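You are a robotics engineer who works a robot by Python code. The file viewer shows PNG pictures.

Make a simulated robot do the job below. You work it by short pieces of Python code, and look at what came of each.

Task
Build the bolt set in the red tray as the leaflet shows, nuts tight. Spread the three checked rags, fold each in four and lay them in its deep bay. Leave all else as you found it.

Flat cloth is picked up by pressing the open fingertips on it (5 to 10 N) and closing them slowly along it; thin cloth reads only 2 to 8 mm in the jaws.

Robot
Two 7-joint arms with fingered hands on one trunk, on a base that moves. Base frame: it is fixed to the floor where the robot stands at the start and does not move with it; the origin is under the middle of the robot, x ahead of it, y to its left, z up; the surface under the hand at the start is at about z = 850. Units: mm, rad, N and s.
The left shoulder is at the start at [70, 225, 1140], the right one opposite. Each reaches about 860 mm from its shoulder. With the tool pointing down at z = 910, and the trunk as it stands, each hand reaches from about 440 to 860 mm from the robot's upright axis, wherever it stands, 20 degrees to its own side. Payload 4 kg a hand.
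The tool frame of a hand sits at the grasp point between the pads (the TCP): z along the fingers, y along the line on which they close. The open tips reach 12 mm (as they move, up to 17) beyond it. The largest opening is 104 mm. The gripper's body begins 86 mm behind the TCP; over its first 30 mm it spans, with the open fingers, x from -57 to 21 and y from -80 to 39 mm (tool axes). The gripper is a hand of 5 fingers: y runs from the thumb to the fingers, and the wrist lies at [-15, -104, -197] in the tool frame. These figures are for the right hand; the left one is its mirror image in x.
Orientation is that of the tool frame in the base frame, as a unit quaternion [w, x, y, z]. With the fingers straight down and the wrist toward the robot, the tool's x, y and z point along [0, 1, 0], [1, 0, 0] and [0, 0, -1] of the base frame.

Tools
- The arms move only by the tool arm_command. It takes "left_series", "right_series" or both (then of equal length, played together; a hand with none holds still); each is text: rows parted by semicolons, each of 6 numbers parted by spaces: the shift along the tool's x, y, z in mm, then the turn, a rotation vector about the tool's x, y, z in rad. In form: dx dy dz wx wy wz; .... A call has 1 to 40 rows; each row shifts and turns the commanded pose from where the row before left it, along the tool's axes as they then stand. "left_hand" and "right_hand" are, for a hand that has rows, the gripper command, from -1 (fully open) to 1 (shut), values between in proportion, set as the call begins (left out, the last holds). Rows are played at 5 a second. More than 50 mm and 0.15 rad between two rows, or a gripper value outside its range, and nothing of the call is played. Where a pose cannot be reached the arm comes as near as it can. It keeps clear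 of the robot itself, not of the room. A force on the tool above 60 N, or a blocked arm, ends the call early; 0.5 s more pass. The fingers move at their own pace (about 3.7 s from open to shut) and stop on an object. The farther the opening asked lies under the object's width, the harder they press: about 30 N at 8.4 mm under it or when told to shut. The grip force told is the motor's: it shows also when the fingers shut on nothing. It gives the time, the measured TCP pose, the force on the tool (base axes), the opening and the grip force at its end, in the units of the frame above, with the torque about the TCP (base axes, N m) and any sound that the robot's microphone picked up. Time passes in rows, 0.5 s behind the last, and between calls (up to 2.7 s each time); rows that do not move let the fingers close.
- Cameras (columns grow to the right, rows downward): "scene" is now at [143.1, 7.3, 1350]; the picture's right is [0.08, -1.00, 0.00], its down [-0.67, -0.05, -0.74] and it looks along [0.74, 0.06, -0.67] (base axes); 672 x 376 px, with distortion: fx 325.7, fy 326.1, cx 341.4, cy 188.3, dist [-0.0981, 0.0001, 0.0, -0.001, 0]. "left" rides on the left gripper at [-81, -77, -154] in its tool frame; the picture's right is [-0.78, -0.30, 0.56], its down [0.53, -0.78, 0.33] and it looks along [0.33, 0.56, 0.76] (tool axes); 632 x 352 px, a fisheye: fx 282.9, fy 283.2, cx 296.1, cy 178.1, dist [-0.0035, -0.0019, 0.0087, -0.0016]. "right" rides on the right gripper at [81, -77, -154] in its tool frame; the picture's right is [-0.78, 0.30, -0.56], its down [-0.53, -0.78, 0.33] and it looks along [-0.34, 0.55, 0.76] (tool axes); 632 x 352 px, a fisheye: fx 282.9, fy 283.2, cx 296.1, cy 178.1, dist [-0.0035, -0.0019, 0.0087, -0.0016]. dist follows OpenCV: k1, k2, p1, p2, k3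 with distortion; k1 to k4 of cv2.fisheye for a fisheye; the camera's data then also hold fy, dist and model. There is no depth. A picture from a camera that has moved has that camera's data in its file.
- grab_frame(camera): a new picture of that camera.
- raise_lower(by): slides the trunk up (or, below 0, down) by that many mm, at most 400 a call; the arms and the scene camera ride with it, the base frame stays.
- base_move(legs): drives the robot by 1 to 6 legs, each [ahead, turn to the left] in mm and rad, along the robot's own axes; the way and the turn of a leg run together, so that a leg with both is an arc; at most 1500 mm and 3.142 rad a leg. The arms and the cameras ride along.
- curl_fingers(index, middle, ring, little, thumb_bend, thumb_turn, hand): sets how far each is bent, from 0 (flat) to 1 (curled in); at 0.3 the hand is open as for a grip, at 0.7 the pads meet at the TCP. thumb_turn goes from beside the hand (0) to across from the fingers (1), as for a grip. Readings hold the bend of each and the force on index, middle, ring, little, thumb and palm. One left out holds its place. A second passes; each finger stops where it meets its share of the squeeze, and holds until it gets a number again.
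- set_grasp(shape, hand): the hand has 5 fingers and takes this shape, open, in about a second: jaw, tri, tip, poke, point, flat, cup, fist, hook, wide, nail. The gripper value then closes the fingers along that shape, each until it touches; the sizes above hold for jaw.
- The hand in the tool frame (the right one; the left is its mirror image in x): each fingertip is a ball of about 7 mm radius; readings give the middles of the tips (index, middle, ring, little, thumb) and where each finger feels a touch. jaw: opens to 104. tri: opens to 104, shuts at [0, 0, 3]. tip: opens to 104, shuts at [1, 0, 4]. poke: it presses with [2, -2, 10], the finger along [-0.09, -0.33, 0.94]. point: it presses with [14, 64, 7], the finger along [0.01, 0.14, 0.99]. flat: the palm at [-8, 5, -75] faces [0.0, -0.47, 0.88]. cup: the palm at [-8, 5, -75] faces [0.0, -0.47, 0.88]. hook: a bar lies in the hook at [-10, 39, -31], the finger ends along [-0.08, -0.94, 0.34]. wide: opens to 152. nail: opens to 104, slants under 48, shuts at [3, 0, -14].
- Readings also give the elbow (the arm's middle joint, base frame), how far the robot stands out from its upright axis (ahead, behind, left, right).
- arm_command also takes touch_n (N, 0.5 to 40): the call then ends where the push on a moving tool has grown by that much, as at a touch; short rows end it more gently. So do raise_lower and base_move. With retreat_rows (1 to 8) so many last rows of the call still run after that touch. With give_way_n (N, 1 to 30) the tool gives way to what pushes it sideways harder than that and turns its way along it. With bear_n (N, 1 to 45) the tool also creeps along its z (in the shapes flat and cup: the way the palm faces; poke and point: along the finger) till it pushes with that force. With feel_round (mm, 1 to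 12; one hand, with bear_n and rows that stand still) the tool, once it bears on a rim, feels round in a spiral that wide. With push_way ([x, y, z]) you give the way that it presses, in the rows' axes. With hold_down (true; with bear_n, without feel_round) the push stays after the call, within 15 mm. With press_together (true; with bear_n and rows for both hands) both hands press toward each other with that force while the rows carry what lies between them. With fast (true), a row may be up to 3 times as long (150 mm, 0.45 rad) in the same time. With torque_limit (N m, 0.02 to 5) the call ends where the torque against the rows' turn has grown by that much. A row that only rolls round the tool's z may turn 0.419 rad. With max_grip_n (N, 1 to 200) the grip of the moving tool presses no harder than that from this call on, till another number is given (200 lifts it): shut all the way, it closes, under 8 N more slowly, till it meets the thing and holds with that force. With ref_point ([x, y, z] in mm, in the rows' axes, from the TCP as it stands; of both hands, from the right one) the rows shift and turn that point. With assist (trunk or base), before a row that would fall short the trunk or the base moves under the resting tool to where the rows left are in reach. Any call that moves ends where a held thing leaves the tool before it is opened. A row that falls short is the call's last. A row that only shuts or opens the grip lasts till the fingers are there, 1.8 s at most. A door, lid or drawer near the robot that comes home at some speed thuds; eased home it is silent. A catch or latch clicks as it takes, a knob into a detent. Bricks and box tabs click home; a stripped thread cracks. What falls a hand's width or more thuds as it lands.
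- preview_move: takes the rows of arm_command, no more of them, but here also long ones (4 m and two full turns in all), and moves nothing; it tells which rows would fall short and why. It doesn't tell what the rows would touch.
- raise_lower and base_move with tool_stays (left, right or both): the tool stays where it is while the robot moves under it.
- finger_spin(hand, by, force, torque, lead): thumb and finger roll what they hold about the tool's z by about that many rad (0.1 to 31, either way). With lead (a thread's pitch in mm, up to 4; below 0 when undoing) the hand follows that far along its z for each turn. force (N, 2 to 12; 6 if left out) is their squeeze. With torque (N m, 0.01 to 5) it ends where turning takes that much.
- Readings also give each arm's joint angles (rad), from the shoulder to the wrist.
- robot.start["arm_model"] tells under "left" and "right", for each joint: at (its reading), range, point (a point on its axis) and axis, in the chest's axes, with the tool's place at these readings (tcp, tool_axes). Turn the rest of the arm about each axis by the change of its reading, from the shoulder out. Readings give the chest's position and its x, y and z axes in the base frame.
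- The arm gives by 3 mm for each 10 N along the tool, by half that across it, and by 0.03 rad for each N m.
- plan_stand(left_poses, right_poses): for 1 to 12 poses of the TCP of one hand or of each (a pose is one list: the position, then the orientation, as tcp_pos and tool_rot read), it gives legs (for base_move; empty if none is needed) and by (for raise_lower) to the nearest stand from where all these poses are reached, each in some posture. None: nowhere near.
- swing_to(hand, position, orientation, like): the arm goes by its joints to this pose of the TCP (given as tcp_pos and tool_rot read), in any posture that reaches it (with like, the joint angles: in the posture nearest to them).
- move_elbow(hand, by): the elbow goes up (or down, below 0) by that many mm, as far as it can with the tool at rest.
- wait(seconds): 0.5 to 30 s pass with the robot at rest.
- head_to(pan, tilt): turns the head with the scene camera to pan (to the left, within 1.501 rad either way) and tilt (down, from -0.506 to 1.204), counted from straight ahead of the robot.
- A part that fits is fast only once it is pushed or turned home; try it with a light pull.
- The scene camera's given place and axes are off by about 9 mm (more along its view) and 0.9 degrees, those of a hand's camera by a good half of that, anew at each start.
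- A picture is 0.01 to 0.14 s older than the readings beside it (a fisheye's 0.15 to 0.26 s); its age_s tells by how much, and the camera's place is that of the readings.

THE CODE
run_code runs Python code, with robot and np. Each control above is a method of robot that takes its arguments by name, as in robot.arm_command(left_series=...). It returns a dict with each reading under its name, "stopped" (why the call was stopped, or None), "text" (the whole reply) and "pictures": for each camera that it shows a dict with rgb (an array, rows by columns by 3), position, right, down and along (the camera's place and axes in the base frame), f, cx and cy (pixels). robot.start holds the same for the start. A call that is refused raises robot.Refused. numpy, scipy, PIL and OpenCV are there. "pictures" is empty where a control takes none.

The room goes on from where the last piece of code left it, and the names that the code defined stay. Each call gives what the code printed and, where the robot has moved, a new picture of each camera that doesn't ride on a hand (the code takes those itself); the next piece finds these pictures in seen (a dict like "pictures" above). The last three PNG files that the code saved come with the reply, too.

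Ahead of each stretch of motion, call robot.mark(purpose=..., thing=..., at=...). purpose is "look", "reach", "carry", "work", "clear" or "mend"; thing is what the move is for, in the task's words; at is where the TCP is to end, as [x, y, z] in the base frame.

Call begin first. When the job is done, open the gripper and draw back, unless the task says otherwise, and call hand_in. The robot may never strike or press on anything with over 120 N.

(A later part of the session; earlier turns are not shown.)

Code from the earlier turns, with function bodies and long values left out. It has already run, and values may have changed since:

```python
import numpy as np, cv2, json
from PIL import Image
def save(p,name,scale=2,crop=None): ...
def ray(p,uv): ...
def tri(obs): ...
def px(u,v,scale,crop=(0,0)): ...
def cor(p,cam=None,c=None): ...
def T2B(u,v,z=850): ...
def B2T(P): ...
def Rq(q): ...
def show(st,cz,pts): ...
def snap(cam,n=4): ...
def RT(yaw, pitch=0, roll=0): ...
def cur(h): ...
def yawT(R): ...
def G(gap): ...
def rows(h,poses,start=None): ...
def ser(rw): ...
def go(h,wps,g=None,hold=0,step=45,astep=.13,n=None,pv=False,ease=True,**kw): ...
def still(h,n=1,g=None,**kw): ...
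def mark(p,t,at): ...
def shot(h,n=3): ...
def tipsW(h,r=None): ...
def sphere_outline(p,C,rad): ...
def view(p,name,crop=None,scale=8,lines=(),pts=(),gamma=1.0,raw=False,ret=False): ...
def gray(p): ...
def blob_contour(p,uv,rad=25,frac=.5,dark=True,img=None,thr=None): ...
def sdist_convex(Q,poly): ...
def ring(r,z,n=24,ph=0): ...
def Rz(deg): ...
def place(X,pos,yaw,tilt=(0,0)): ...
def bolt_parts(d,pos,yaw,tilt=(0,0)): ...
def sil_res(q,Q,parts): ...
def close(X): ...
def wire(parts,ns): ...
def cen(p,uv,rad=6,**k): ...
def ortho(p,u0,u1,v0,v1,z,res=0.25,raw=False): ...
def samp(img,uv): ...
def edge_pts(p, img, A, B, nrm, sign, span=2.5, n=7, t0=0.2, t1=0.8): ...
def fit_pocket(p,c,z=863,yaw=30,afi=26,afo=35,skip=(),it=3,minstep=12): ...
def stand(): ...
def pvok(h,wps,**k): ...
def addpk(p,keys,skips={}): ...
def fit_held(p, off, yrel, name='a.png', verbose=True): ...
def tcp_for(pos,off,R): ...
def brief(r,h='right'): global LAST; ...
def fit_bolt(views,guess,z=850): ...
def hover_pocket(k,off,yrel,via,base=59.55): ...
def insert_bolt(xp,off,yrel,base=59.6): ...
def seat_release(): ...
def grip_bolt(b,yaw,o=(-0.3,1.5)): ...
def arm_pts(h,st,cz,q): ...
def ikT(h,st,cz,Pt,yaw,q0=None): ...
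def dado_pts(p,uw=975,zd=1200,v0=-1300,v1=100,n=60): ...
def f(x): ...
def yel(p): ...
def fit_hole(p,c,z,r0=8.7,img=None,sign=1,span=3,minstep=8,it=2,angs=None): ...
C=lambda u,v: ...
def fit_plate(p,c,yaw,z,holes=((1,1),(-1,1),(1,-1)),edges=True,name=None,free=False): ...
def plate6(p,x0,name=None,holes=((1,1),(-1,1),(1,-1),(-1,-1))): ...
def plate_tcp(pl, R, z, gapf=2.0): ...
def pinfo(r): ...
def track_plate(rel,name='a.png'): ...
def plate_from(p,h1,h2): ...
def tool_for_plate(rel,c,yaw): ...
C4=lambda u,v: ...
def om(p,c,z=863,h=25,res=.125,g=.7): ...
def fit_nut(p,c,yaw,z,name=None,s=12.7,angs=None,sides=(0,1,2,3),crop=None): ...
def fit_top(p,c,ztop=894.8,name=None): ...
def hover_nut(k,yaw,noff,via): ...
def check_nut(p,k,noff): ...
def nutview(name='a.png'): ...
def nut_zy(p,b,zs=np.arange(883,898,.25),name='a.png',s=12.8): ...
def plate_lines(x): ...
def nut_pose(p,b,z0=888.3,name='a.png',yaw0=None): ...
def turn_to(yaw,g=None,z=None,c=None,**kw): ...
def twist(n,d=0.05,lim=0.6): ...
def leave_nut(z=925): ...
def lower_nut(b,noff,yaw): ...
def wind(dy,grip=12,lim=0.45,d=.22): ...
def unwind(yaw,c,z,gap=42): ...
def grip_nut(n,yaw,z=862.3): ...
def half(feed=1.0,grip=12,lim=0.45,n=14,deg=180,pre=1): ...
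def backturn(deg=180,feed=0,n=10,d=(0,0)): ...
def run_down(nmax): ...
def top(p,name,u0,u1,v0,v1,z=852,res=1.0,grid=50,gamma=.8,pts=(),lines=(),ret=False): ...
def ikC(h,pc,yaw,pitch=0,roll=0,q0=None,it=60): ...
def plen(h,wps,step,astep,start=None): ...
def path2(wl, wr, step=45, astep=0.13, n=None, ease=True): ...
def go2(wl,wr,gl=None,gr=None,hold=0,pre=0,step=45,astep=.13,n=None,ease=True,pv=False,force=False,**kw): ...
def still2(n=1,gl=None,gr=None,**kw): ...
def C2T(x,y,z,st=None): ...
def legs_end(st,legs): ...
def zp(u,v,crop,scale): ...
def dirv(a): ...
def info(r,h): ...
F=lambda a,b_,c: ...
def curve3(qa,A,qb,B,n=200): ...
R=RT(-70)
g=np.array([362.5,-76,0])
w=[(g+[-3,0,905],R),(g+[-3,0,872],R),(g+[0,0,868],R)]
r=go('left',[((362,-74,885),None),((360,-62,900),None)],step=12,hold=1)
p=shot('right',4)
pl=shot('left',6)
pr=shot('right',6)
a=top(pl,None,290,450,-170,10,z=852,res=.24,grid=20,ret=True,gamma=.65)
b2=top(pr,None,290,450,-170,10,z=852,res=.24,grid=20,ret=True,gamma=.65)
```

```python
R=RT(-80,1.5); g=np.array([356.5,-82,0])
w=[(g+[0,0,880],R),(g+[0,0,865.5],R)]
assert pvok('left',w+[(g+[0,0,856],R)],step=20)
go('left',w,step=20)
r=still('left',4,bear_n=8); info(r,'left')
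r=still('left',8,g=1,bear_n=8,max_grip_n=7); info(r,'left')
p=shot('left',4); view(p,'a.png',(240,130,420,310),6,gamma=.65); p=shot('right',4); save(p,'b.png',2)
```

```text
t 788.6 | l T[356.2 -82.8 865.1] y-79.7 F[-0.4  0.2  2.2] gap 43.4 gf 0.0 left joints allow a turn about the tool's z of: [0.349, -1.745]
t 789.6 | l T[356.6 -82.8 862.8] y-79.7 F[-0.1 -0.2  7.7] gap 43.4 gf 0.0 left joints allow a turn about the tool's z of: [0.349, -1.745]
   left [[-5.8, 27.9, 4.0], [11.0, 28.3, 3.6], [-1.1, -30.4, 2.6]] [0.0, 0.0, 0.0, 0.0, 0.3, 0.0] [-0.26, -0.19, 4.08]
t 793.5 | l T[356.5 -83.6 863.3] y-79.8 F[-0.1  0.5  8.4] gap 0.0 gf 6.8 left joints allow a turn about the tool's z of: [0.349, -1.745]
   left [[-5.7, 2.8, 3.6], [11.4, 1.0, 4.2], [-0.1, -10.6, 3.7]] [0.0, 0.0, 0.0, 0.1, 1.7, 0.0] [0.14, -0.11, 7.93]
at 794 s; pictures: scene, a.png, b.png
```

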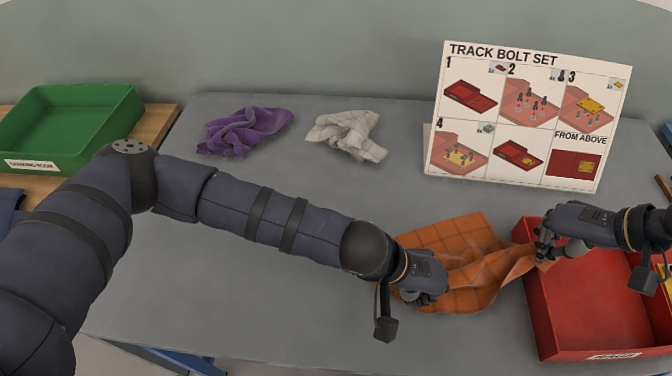

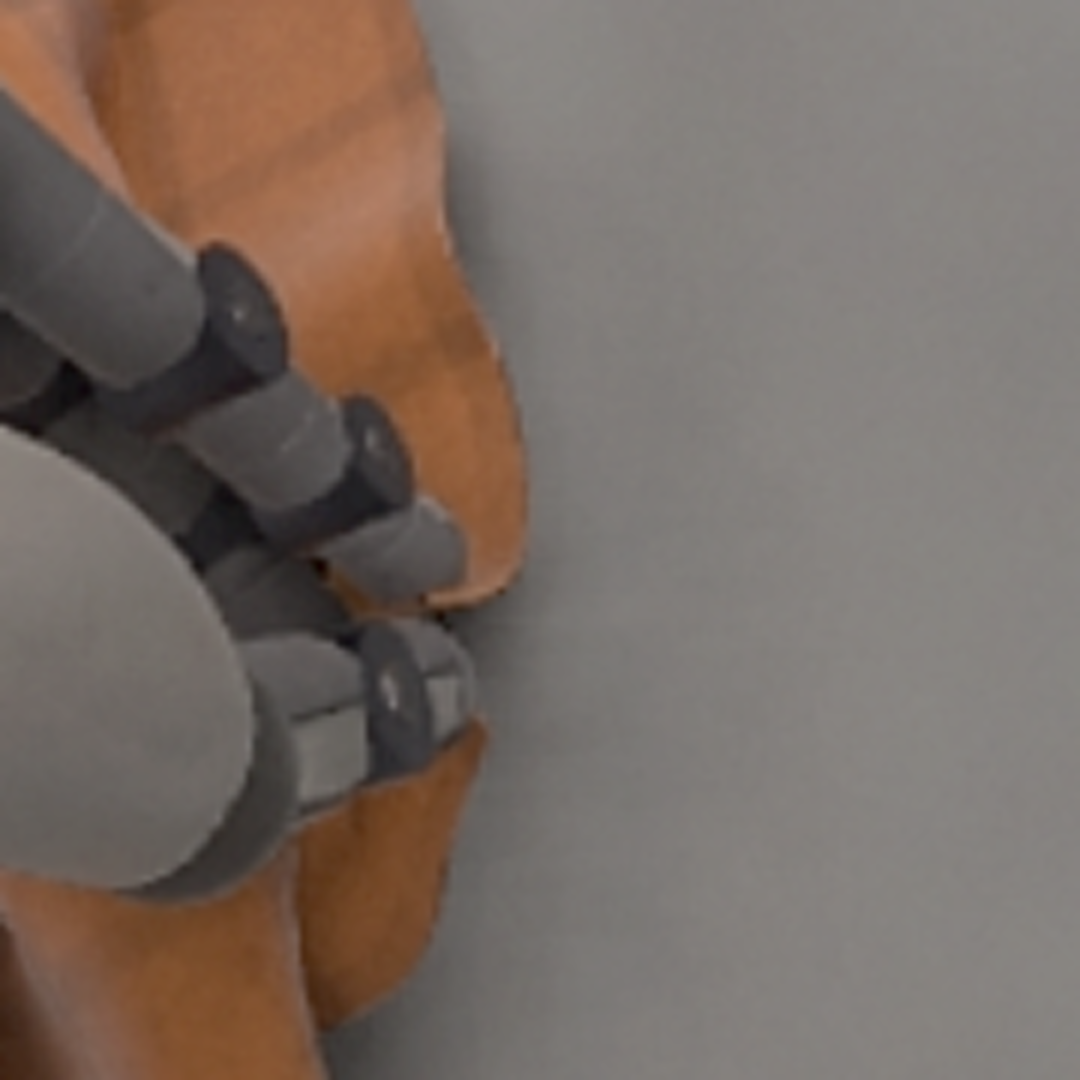

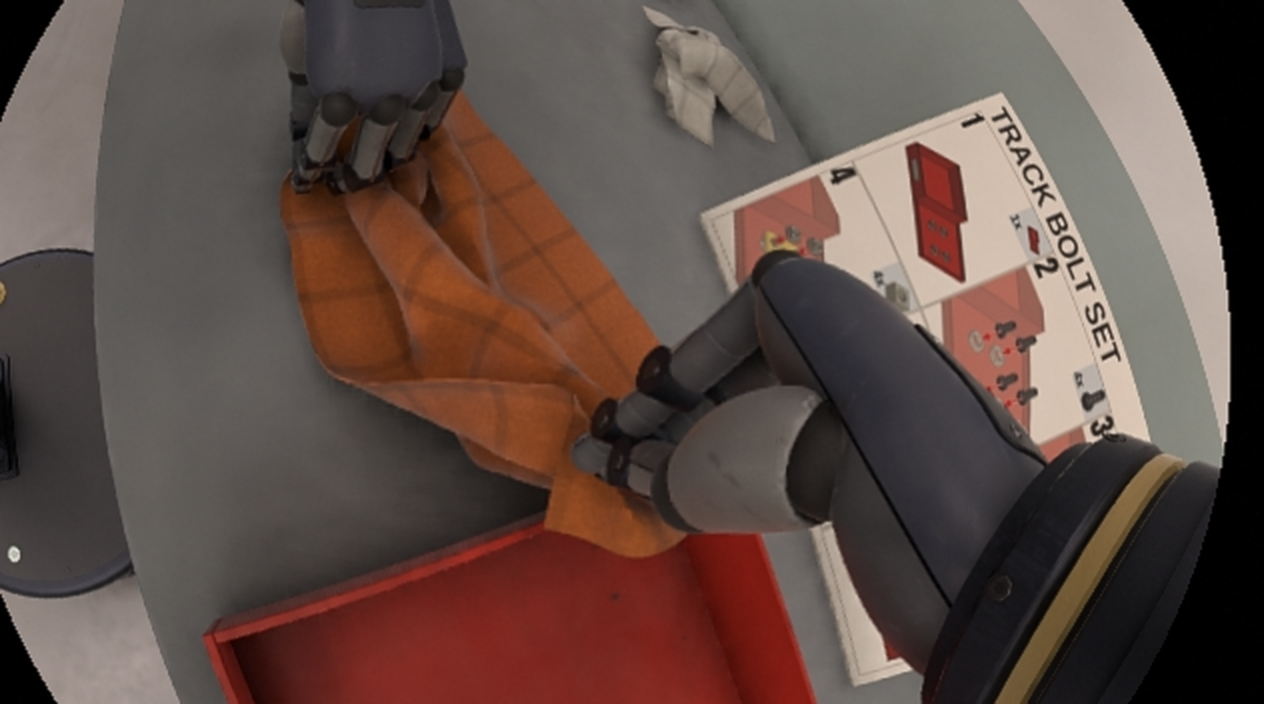

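```python
r=still('left',2,g=1,max_grip_n=20); info(r,'left')
mark('work','orange checked rag',(375,-45,920))
r=go('left',[((357,-82,885),None),((372,-48,920),None)],step=14,hold=1); info(r,'left')
p=shot('left',4); view(p,'a.png',(240,130,420,310),6,gamma=.65); p=shot('right',4); save(p,'b.png',2)
```

```text
t 794.0 | l T[356.5 -83.5 863.2] y-79.8 F[0.1 0.2 7.2] gap 0.0 gf 20.0 left joints allow a turn about the tool's z of: [0.349, -1.745]
   left [[-6.8, 1.7, 4.2], [11.7, 0.9, 3.6], [0.0, -10.2, 2.7]] [0.0, 0.1, 0.0, 0.0, 0.6, 0.1] [0.33, 0.04, 7.49]
t 795.9 | l T[372.1 -46.9 917.6] y-79.7 F[ 0.2 -0.1  0.7] gap 0.0 gf 20.1 left joints allow a turn about the tool's z of: [0.349, -1.571]
   left [[-6.8, 3.8, 4.5], [11.7, 0.9, 3.6], [0.0, -10.2, 2.7]] [0.1, 0.1, 0.0, 0.0, 0.1, 0.0] None
at 796 s; pictures: scene, a.png, b.png
```

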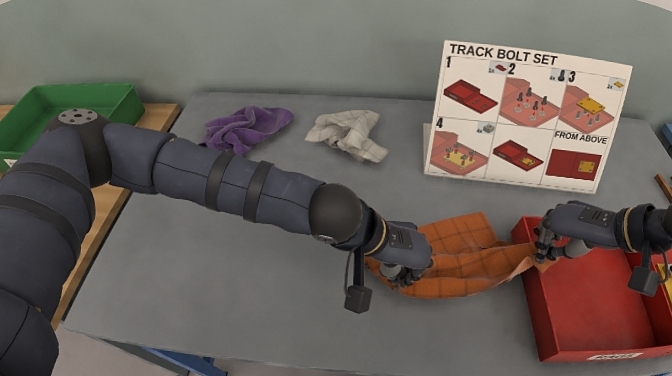

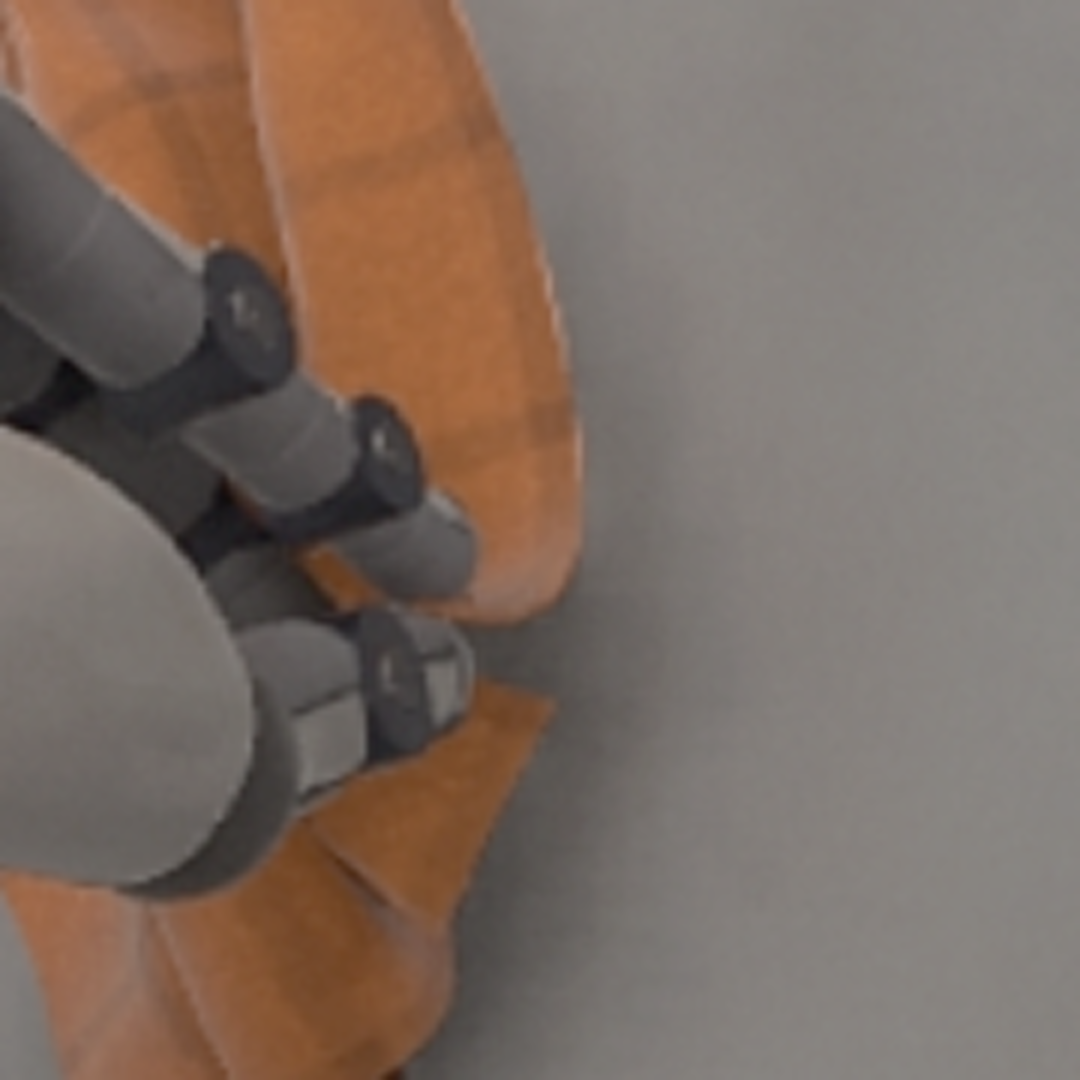

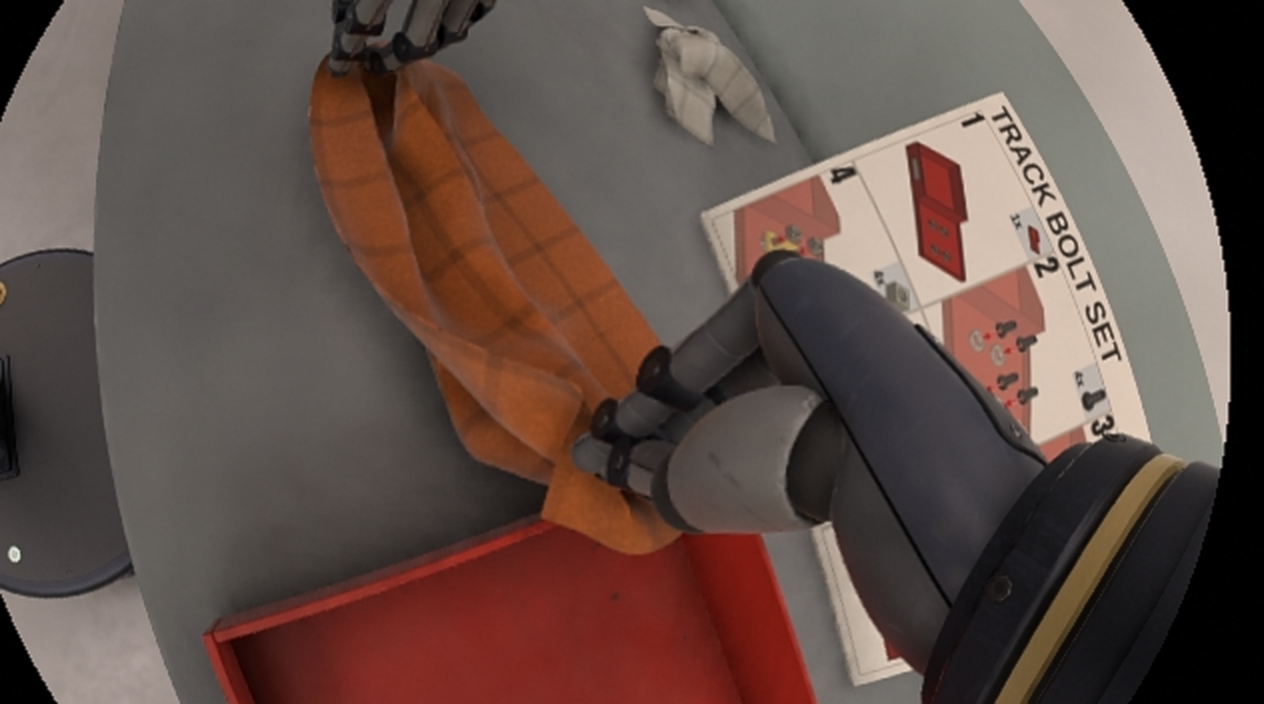

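```python
wl=[((420,20,1020),RT(-72)),((520,130,1160),RT(-66)),((620,190,1235),RT(-62))]
wr=[((440,-222,1035),RT(42)),((522,-117,1160),RT(36)),((620,-58,1235),RT(33))]
mark('work','orange checked rag',(620,190,1235))
go2(wl,wr,step=35,hold=3)
s=snap('scene',4); save(s,'a.png',2.5); pl=shot('left'); pr=shot('right'); save(pl,'b.png',1.6); save(pr,'c.png',1.6)
```

```text
t 800.2 | l T[ 620.4  188.2 1235.7] y-62.3 F[-0.8  0.4  1.2] gap 0.0 gf 19.7 | r T[ 619.9  -56.9 1234.5] y33.0 F[0.1 1.9 0.7] gap 0.0 gf 25.0 left joints allow a turn about the tool's z of: [1.047, -2.967] right joints allow a turn about the tool's z of: [2.269, -1.571]
at 801 s; pictures: scene, a.png, b.png, c.png
```

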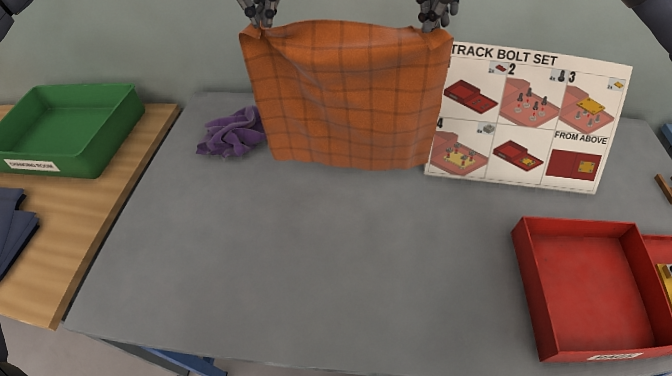

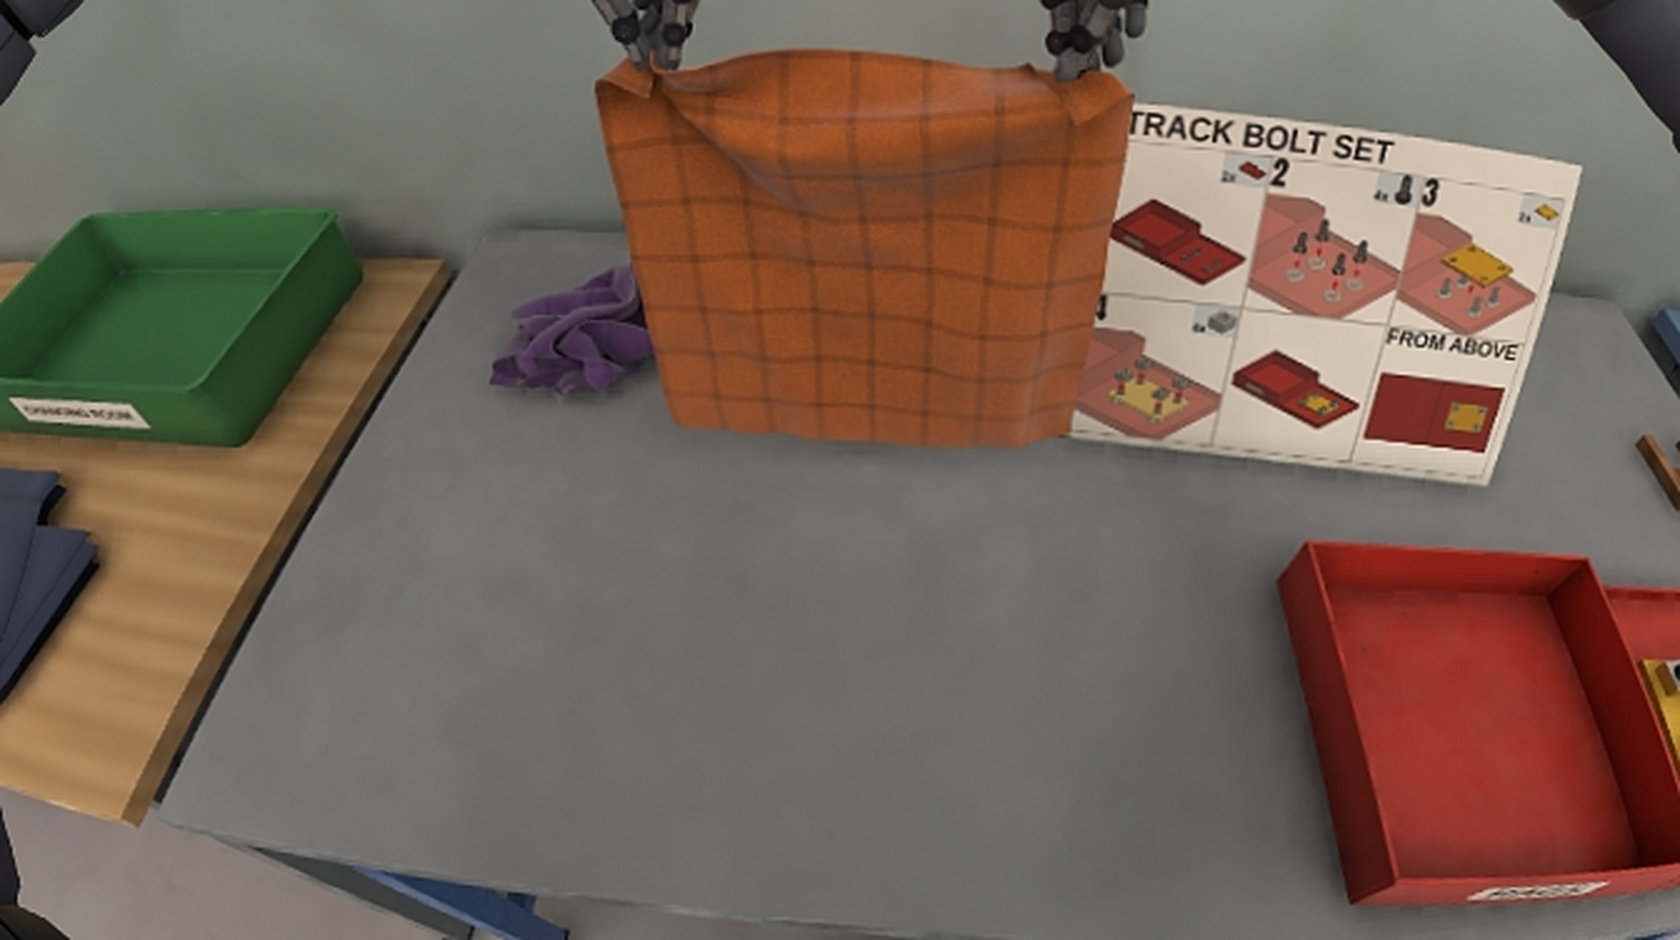

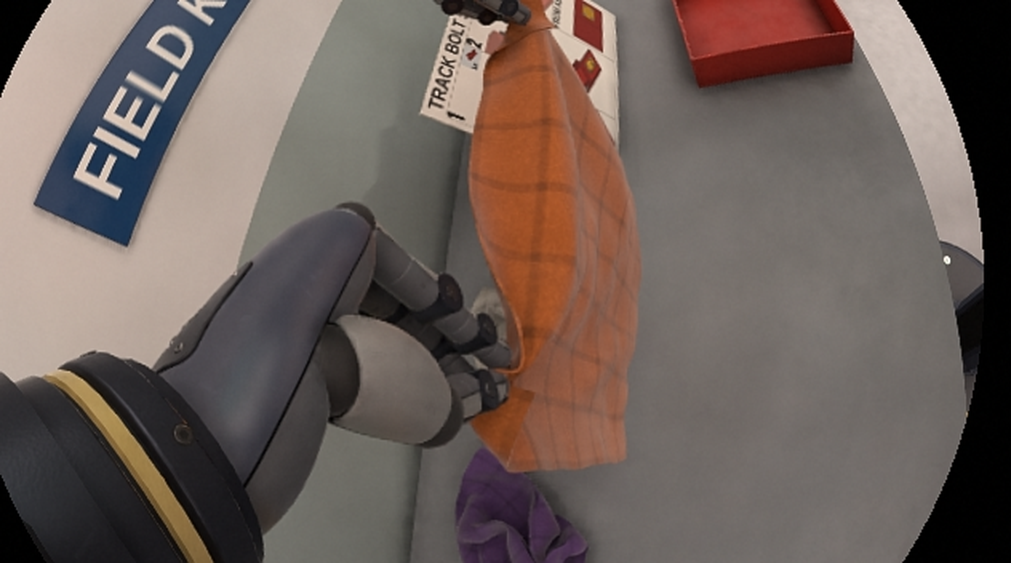

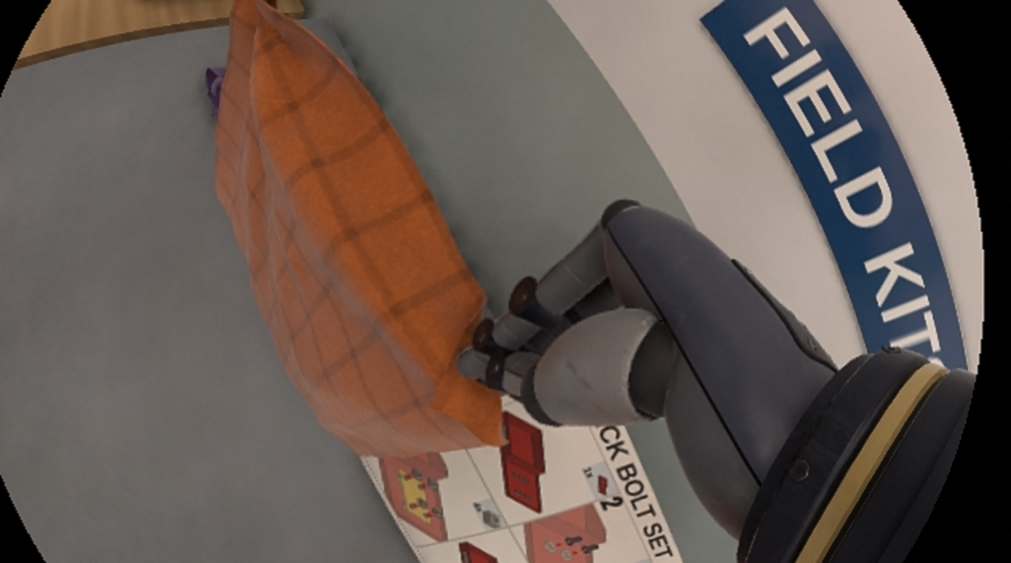

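```python
def hitu(p,uv,u):
    d=B2T(ray(p,np.array(uv,float))[0]); o=B2T(p['position']); return o+d*(u-o[0])/d[0]
cs=cor(s)
for q in [(677,426),(850,441),(1020,448),(1070,434),(597,85),(1133,97),(830,50)]: print(hitu(cs,px(*q,2.5),615))
X,e=tri([(cs,np.array(px(677,426,2.5))),(cor(pl),np.array(px(626,460,1.6)))]); print(B2T(X),e)
```

```text
[615.   235.56 898.48]
[615.    79.37 890.81]
[615.   -71.18 894.22]
[ 615.   -111.03  916.32]
[ 615.    230.58 1213.18]
[ 615.    -92.78 1215.65]
[ 615.     85.81 1235.97]
[647.77 240.81 866.63] [array([ 3.2, -1.4]), array([2. , 3.8])]
at 801 s; pictures: none, as the robot has not moved
```

```python
def both(prof,vl,vr,yl,yr):
    n=len(prof); f=lambda a:np.interp(np.linspace(0,1,n),np.linspace(0,1,len(a)),a) if np.ndim(a) else np.full(n,a)
    vl,vr,yl,yr=f(vl),f(vr),f(yl),f(yr)
    return [((u,vl[i],z),RT(yl[i])) for i,(u,z) in enumerate(prof)],[((u,vr[i],z),RT(yr[i])) for i,(u,z) in enumerate(prof)]
prof=[(672,1222),(655,1192),(500,1035),(352,892),(322,868)]
wl,wr=both(prof,205,-45,-64,33)
mark('work','orange checked rag',(322,205,868))
go2(wl,wr,step=28,hold=1)
s=snap('scene',4); top(s,'a.png',230,750,-200,350,z=852,res=.55); pl=shot('left'); pr=shot('right'); save(pl,'b.png',1.6); save(pr,'c.png',1.6)
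```

```text
t 805.3 | l T[319.7 204.7 869. ] y-63.6 F[ 1.3 -0.1  2. ] gap 0.0 gf 20.3 | r T[320.2 -45.4 868.9] y32.9 F[0.7 2.3 2.2] gap 0.0 gf 24.6 left joints allow a turn about the tool's z of: [4.189, -1.745] right joints allow a turn about the tool's z of: [0.873, -1.222]
at 805 s; pictures: scene, a.png, b.png, c.png
```

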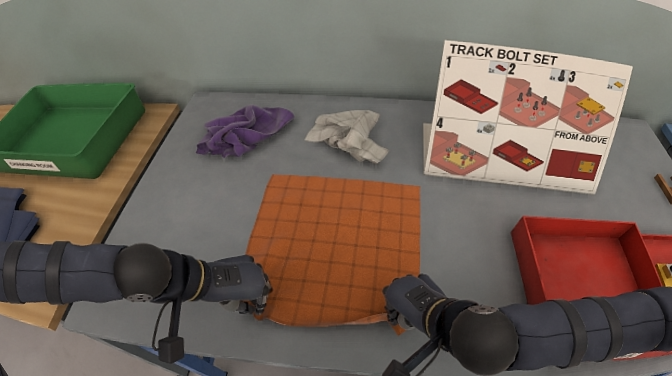

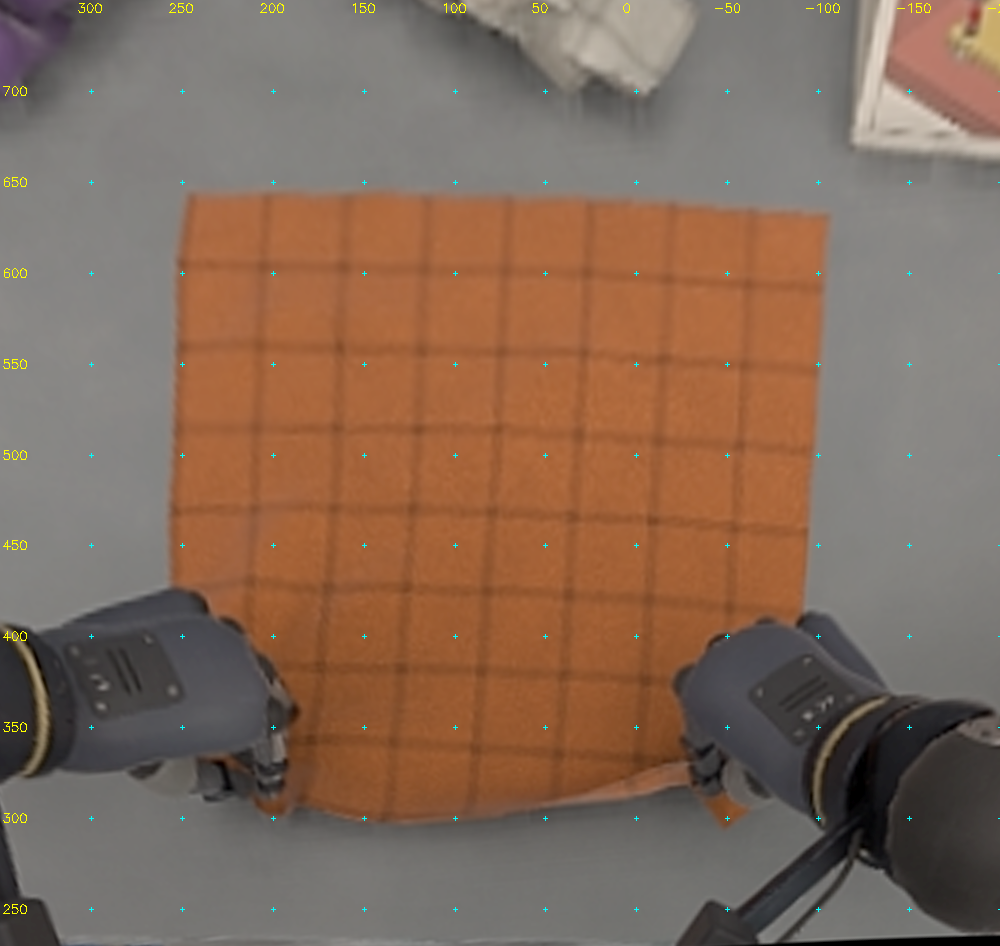

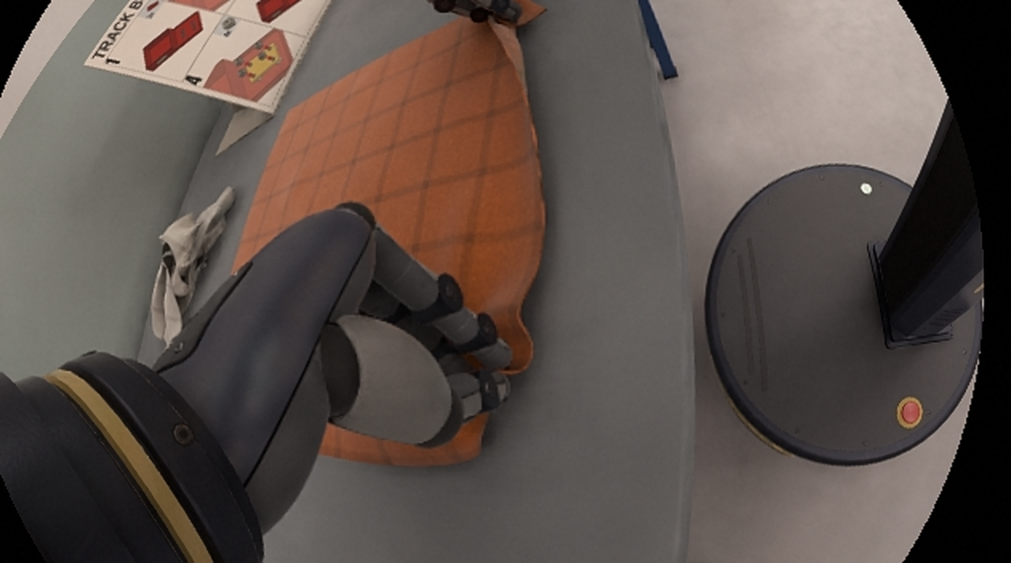

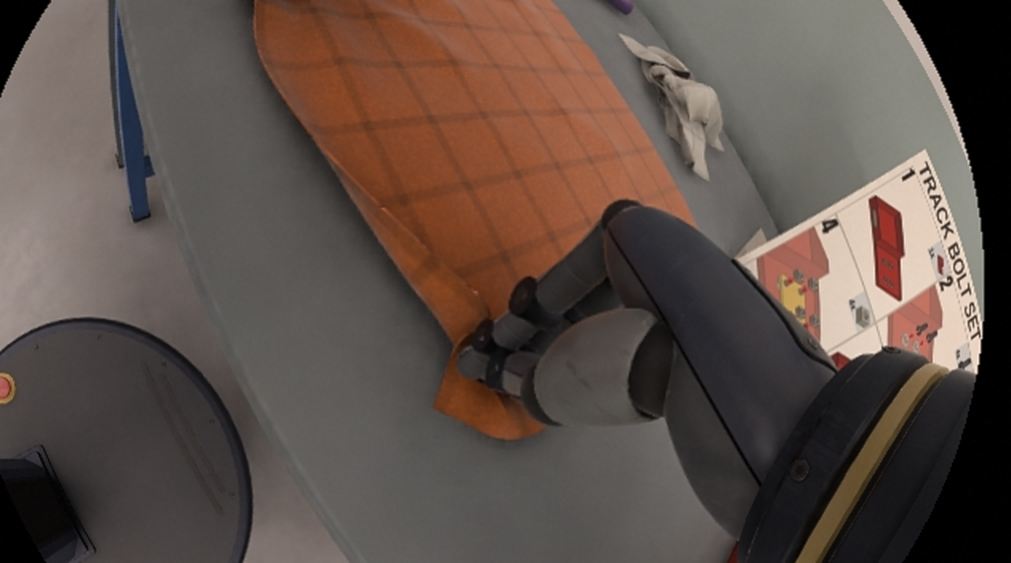

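```python
mark('clear','orange checked rag',(300,215,930))
go2([((308,208,866),RT(-66))],[((306,-48,866),RT(33))],n=2)
go2([((304,218,868),RT(-66)),((304,225,935),RT(-60))],[((296,-55,868),RT(33)),((296,-58,935),RT(38))],gl=G(42),gr=G(42),pre=1,step=18)
s=snap('scene',4); pl=shot('left'); pr=shot('right'); top(s,'a.png',230,750,-200,350,z=852,res=.55); save(pl,'b.png',1.6); save(pr,'c.png',1.6)
```

```text
t 806.3 | l T[308.7 207.3 865.9] y-66.1 F[1.1 0.2 1.2] gap 0.0 gf 20.0 | r T[306.1 -47.9 866.3] y32.9 F[1.  3.3 1.6] gap 0.0 gf 25.0 left joints allow a turn about the tool's z of: [0.0, -1.745] right joints allow a turn about the tool's z of: [0.873, -1.222]
PV: right hand would fall short: row 5, 6, 7 (row 5: joint 4 at its end (1 is at the shoulder); short by 17.0 mm and 0.017 rad; the last pose is in reach with the trunk moved by 50.0 mm; with assist the robot looks for a place from which the rows are in reach)
Traceback (most recent call last):
  File "code170", line 3, in <module>
    go2([((304,218,868),RT(-66)),((304,225,935),RT(-60))],[((296,-55,868),RT(33)),((296,-58,935),RT(38))],gl=G(42),gr=G(42),pre=1,step=18)
    ~~~^^^^^^^^^^^^^^^^^^^^^^^^^^^^^^^^^^^^^^^^^^^^^^^^^^^^^^^^^^^^^^^^^^^^^^^^^^^^^^^^^^^^^^^^^^^^^^^^^^^^^^^^^^^^^^^^^^^^^^^^^^^^^^^^^^^
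  File "code140", line 27, in go2
    if not ok and not force: raise RuntimeError('not in reach')
                             ^^^^^^^^^^^^^^^^^^^^^^^^^^^^^^^^^^
RuntimeError: not in reach
at 806 s; pictures: scene
```

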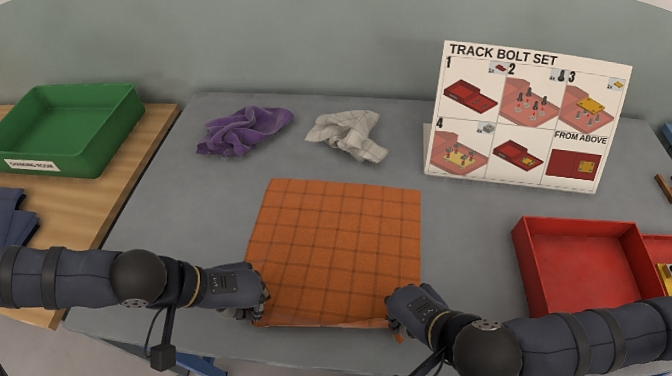

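```python
go2([((305,218,868),RT(-66)),((312,222,895),RT(-64)),((345,225,945),RT(-60))],[((300,-55,868),RT(35)),((306,-52,895),RT(42)),((345,-40,945),RT(52))],gl=G(42),gr=G(42),pre=1,step=20)
s=snap('scene',4); pl=shot('left'); pr=shot('right'); top(s,'a.png',230,750,-200,350,z=852,res=.55); save(pl,'b.png',1.6); save(pr,'c.png',1.6)
```

```text
t 809.3 | l T[345.  225.1 944.6] y-60.0 F[ 0.2 -0.7  1.3] gap 43.2 gf 0.0 | r T[345.7 -40.  944.8] y52.1 F[-0.3  0.7 -1.1] gap 41.5 gf 0.0 left joints allow a turn about the tool's z of: [4.014, -0.349] right joints allow a turn about the tool's z of: [1.047, -4.014]
at 809 s; pictures: scene, a.png, b.png, c.png
```

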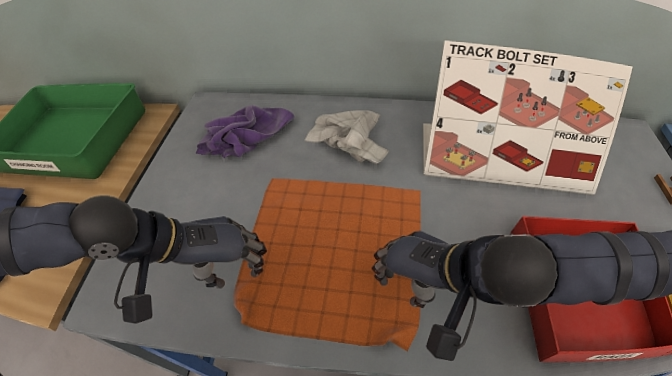

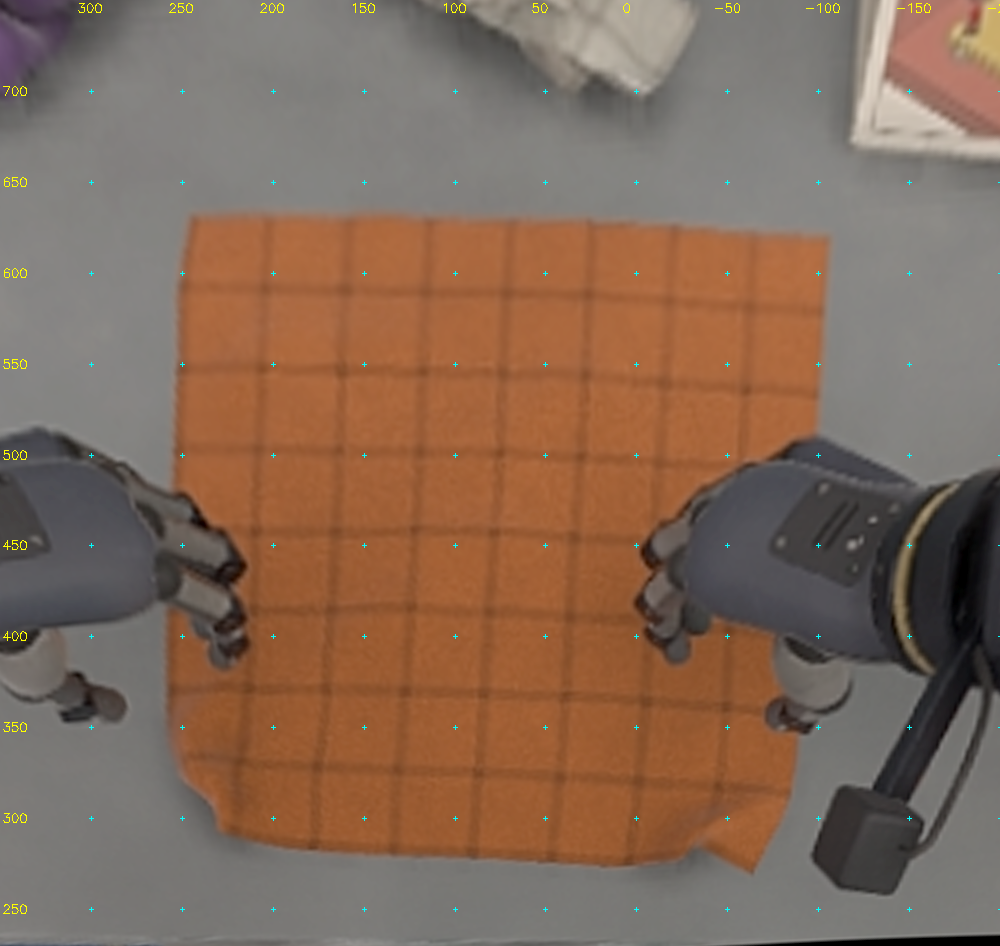

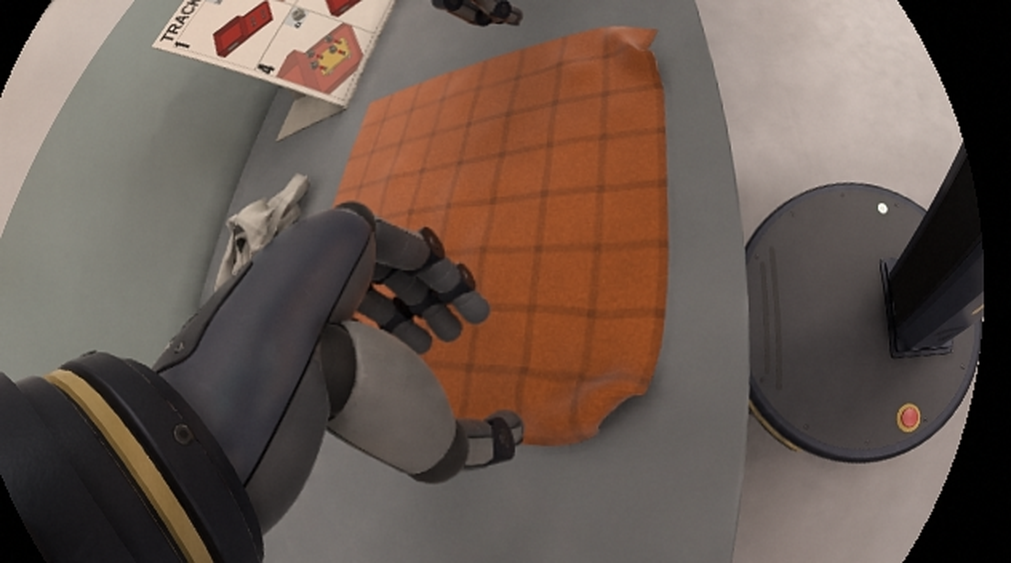

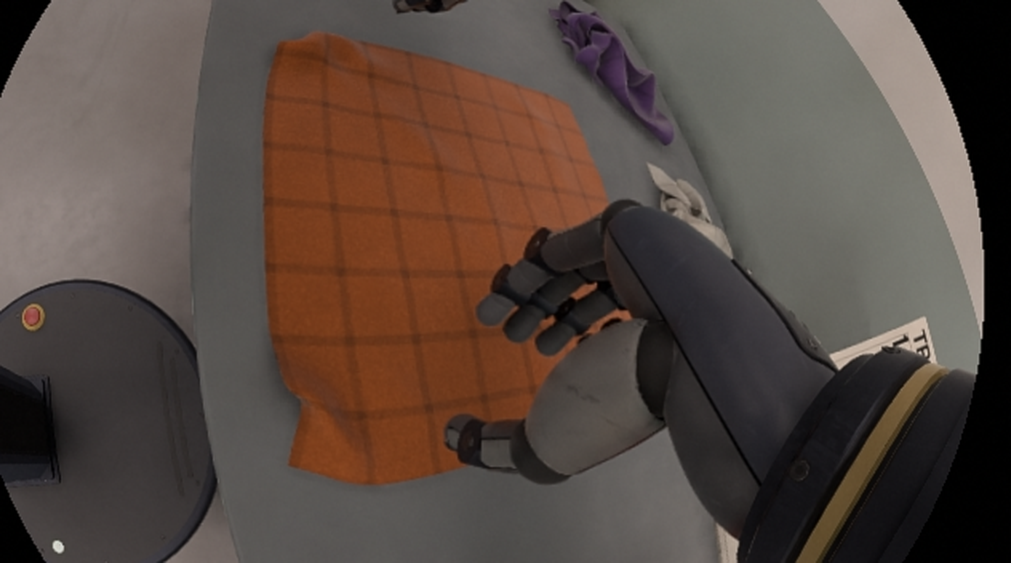

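```python
pl=shot('left',8); view(pl,'a.png',(325,205,425,295),10,gamma=.6)
def pv2(wl,wr):
    P={}
    for h,w in (('left',wl),('right',wr)):
        P[h]=[(T2B(*x[0]),x[1]) for x in w]
    tx=robot.preview_move(left_series=ser(rows('left',P['left'])),right_series=ser(rows('right',P['right'])))['text']
    return ' / '.join(l for l in tx.split('\n') if 'fingertips' not in l)
def foldwp(a,b_,yaw0,yaw1,H=130,zend=872):
    a=np.array(a,float); b_=np.array(b_,float)
    return [((*a,900),RT(yaw0)),((*a,862),RT(yaw0)),((*(a+.25*(b_-a)),862+H*.9),RT(.75*yaw0+.25*yaw1)),((*(a+.5*(b_-a)),862+H),RT(.5*yaw0+.5*yaw1)),((*(a+.8*(b_-a)),862+H*.6),RT(.2*yaw0+.8*yaw1)),((*b_,zend),RT(yaw1))]
print('L->R, left far',pv2(foldwp((605,212),(595,-70),-60,-60),foldwp((318,220),(308,-55),60,60)))
print('L->R, right far',pv2(foldwp((318,220),(308,-55),-70,-70),foldwp((605,212),(595,-70),60,60)))
print('R->L, left far',pv2(foldwp((595,-70),(605,212),-60,-60),foldwp((308,-55),(318,220),60,60)))
print('R->L, right far',pv2(foldwp((308,-55),(318,220),-70,-70),foldwp((595,-70),(605,212),60,60)))
```

```text
L->R, left far every row is in reach
L->R, right far left hand would fall short: row 3, 4 (row 3: joint 4 at its end (1 is at the shoulder); short by 12.0 mm and 0.0 rad; another posture of the arm reaches the last pose; with assist the robot looks for a place from which the rows are in reach)
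R->L, left far every row is in reach
R->L, right far left hand would fall short: row 4 (row 4: joint 4 at its end (1 is at the shoulder); short by 12.0 mm and 0.0 rad; another posture of the arm reaches the last pose; with assist the robot looks for a place from which the rows are in reach)
at 809 s; pictures: scene, a.png
```

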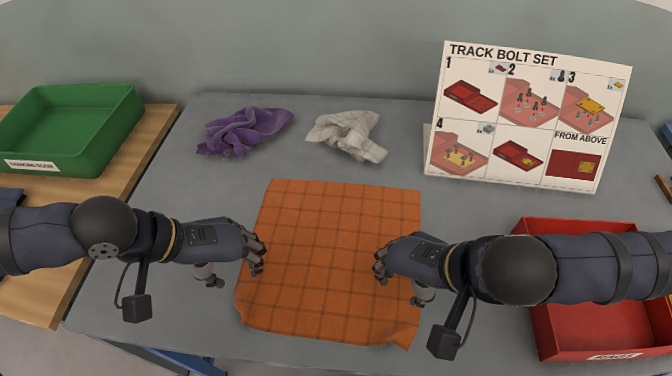

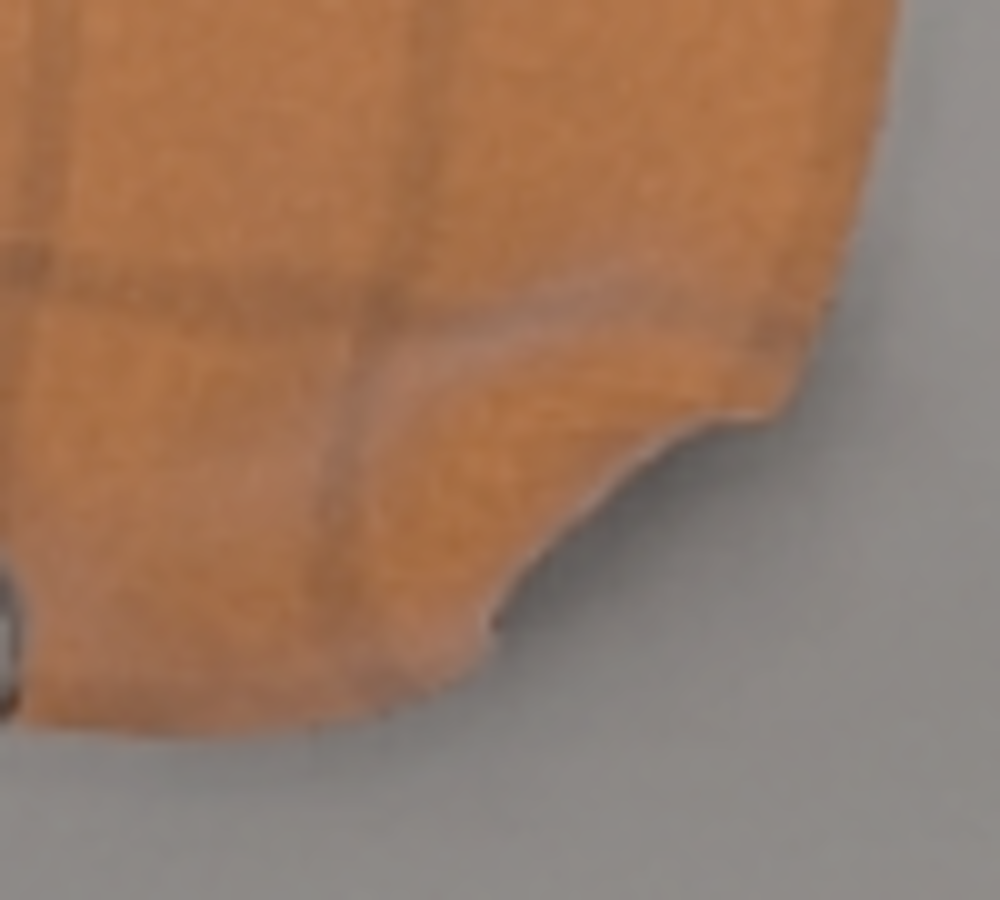

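```python
def rag_mask(a,col):
    a=a.astype(float); r_,g_,b_=a[...,0],a[...,1],a[...,2]
    if col=='orange': return (r_>1.35*b_+8)&(r_>1.25*g_)&(g_>0.38*r_)
    if col=='purple': return (b_>1.2*g_)&(r_>1.08*g_)
Cc=np.array([620.5,-106.5]); Dd_=np.array([632.5,245.5])
e=(Dd_-Cc)/np.linalg.norm(Dd_-Cc); nrm=np.array([-e[1],e[0]])  # nrm points toward the robot
ang=np.degrees(np.arctan2(e[1],e[0])); print(ang,nrm)
GAP=34; hs=GAP/2+7.3
gR=Cc+e*(8+hs)+nrm*18; gL=Dd_-e*(8+hs)+nrm*18; RR=RT(ang-4,1.5); RL=RT(ang-180+4,1.5)
print(gR,gL)
fold=lambda g,R,d:[((g[0],g[1],862),R)]+[((*(g+nrm*a),z),R) for a,z in d]
arc=[(10,900),(70,955),(158,975),(232,935),(284,875)]
print(pv2(fold(gL,RL,arc),fold(gR,RR,arc)))
wl=[((gL[0]-60,gL[1],935),RT(-80)),((gL[0],gL[1],895),RL)]; wr=[((gR[0]-60,gR[1]+10,935),RT(75)),((gR[0],gR[1],895),RR)]
mark('reach','orange checked rag',(gR[0],gR[1],863))
go2(wl,wr,gl=G(GAP),gr=G(GAP),step=40,hold=1)
pl=shot('left'); pr=shot('right')
a=top(pl,None,540,680,150,290,z=852,res=.25,grid=20,ret=True,gamma=.65,pts=B2T(tipsW('left'))); b2=top(pr,None,540,680,-150,-10,z=852,res=.25,grid=20,ret=True,gamma=.65,pts=B2T(tipsW('right')))
Image.fromarray(np.hstack([a,b2])).save('a.png')
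```

```text
88.04749095060039 [-1.    0.03]
[603.61 -73.61] [613.41 213.83]
every row is in reach
t 811.7 | l T[613.6 213.5 894. ] y-87.8 F[0.2 0.1 1.6] gap 33.3 gf 0.1 | r T[602.5 -72.9 893.5] y84.0 F[0.3 1.7 1.4] gap 32.0 gf 0.1 left joints allow a turn about the tool's z of: [0.698, -0.698] right joints allow a turn about the tool's z of: [0.524, -0.873]
at 812 s; pictures: scene, a.png
```

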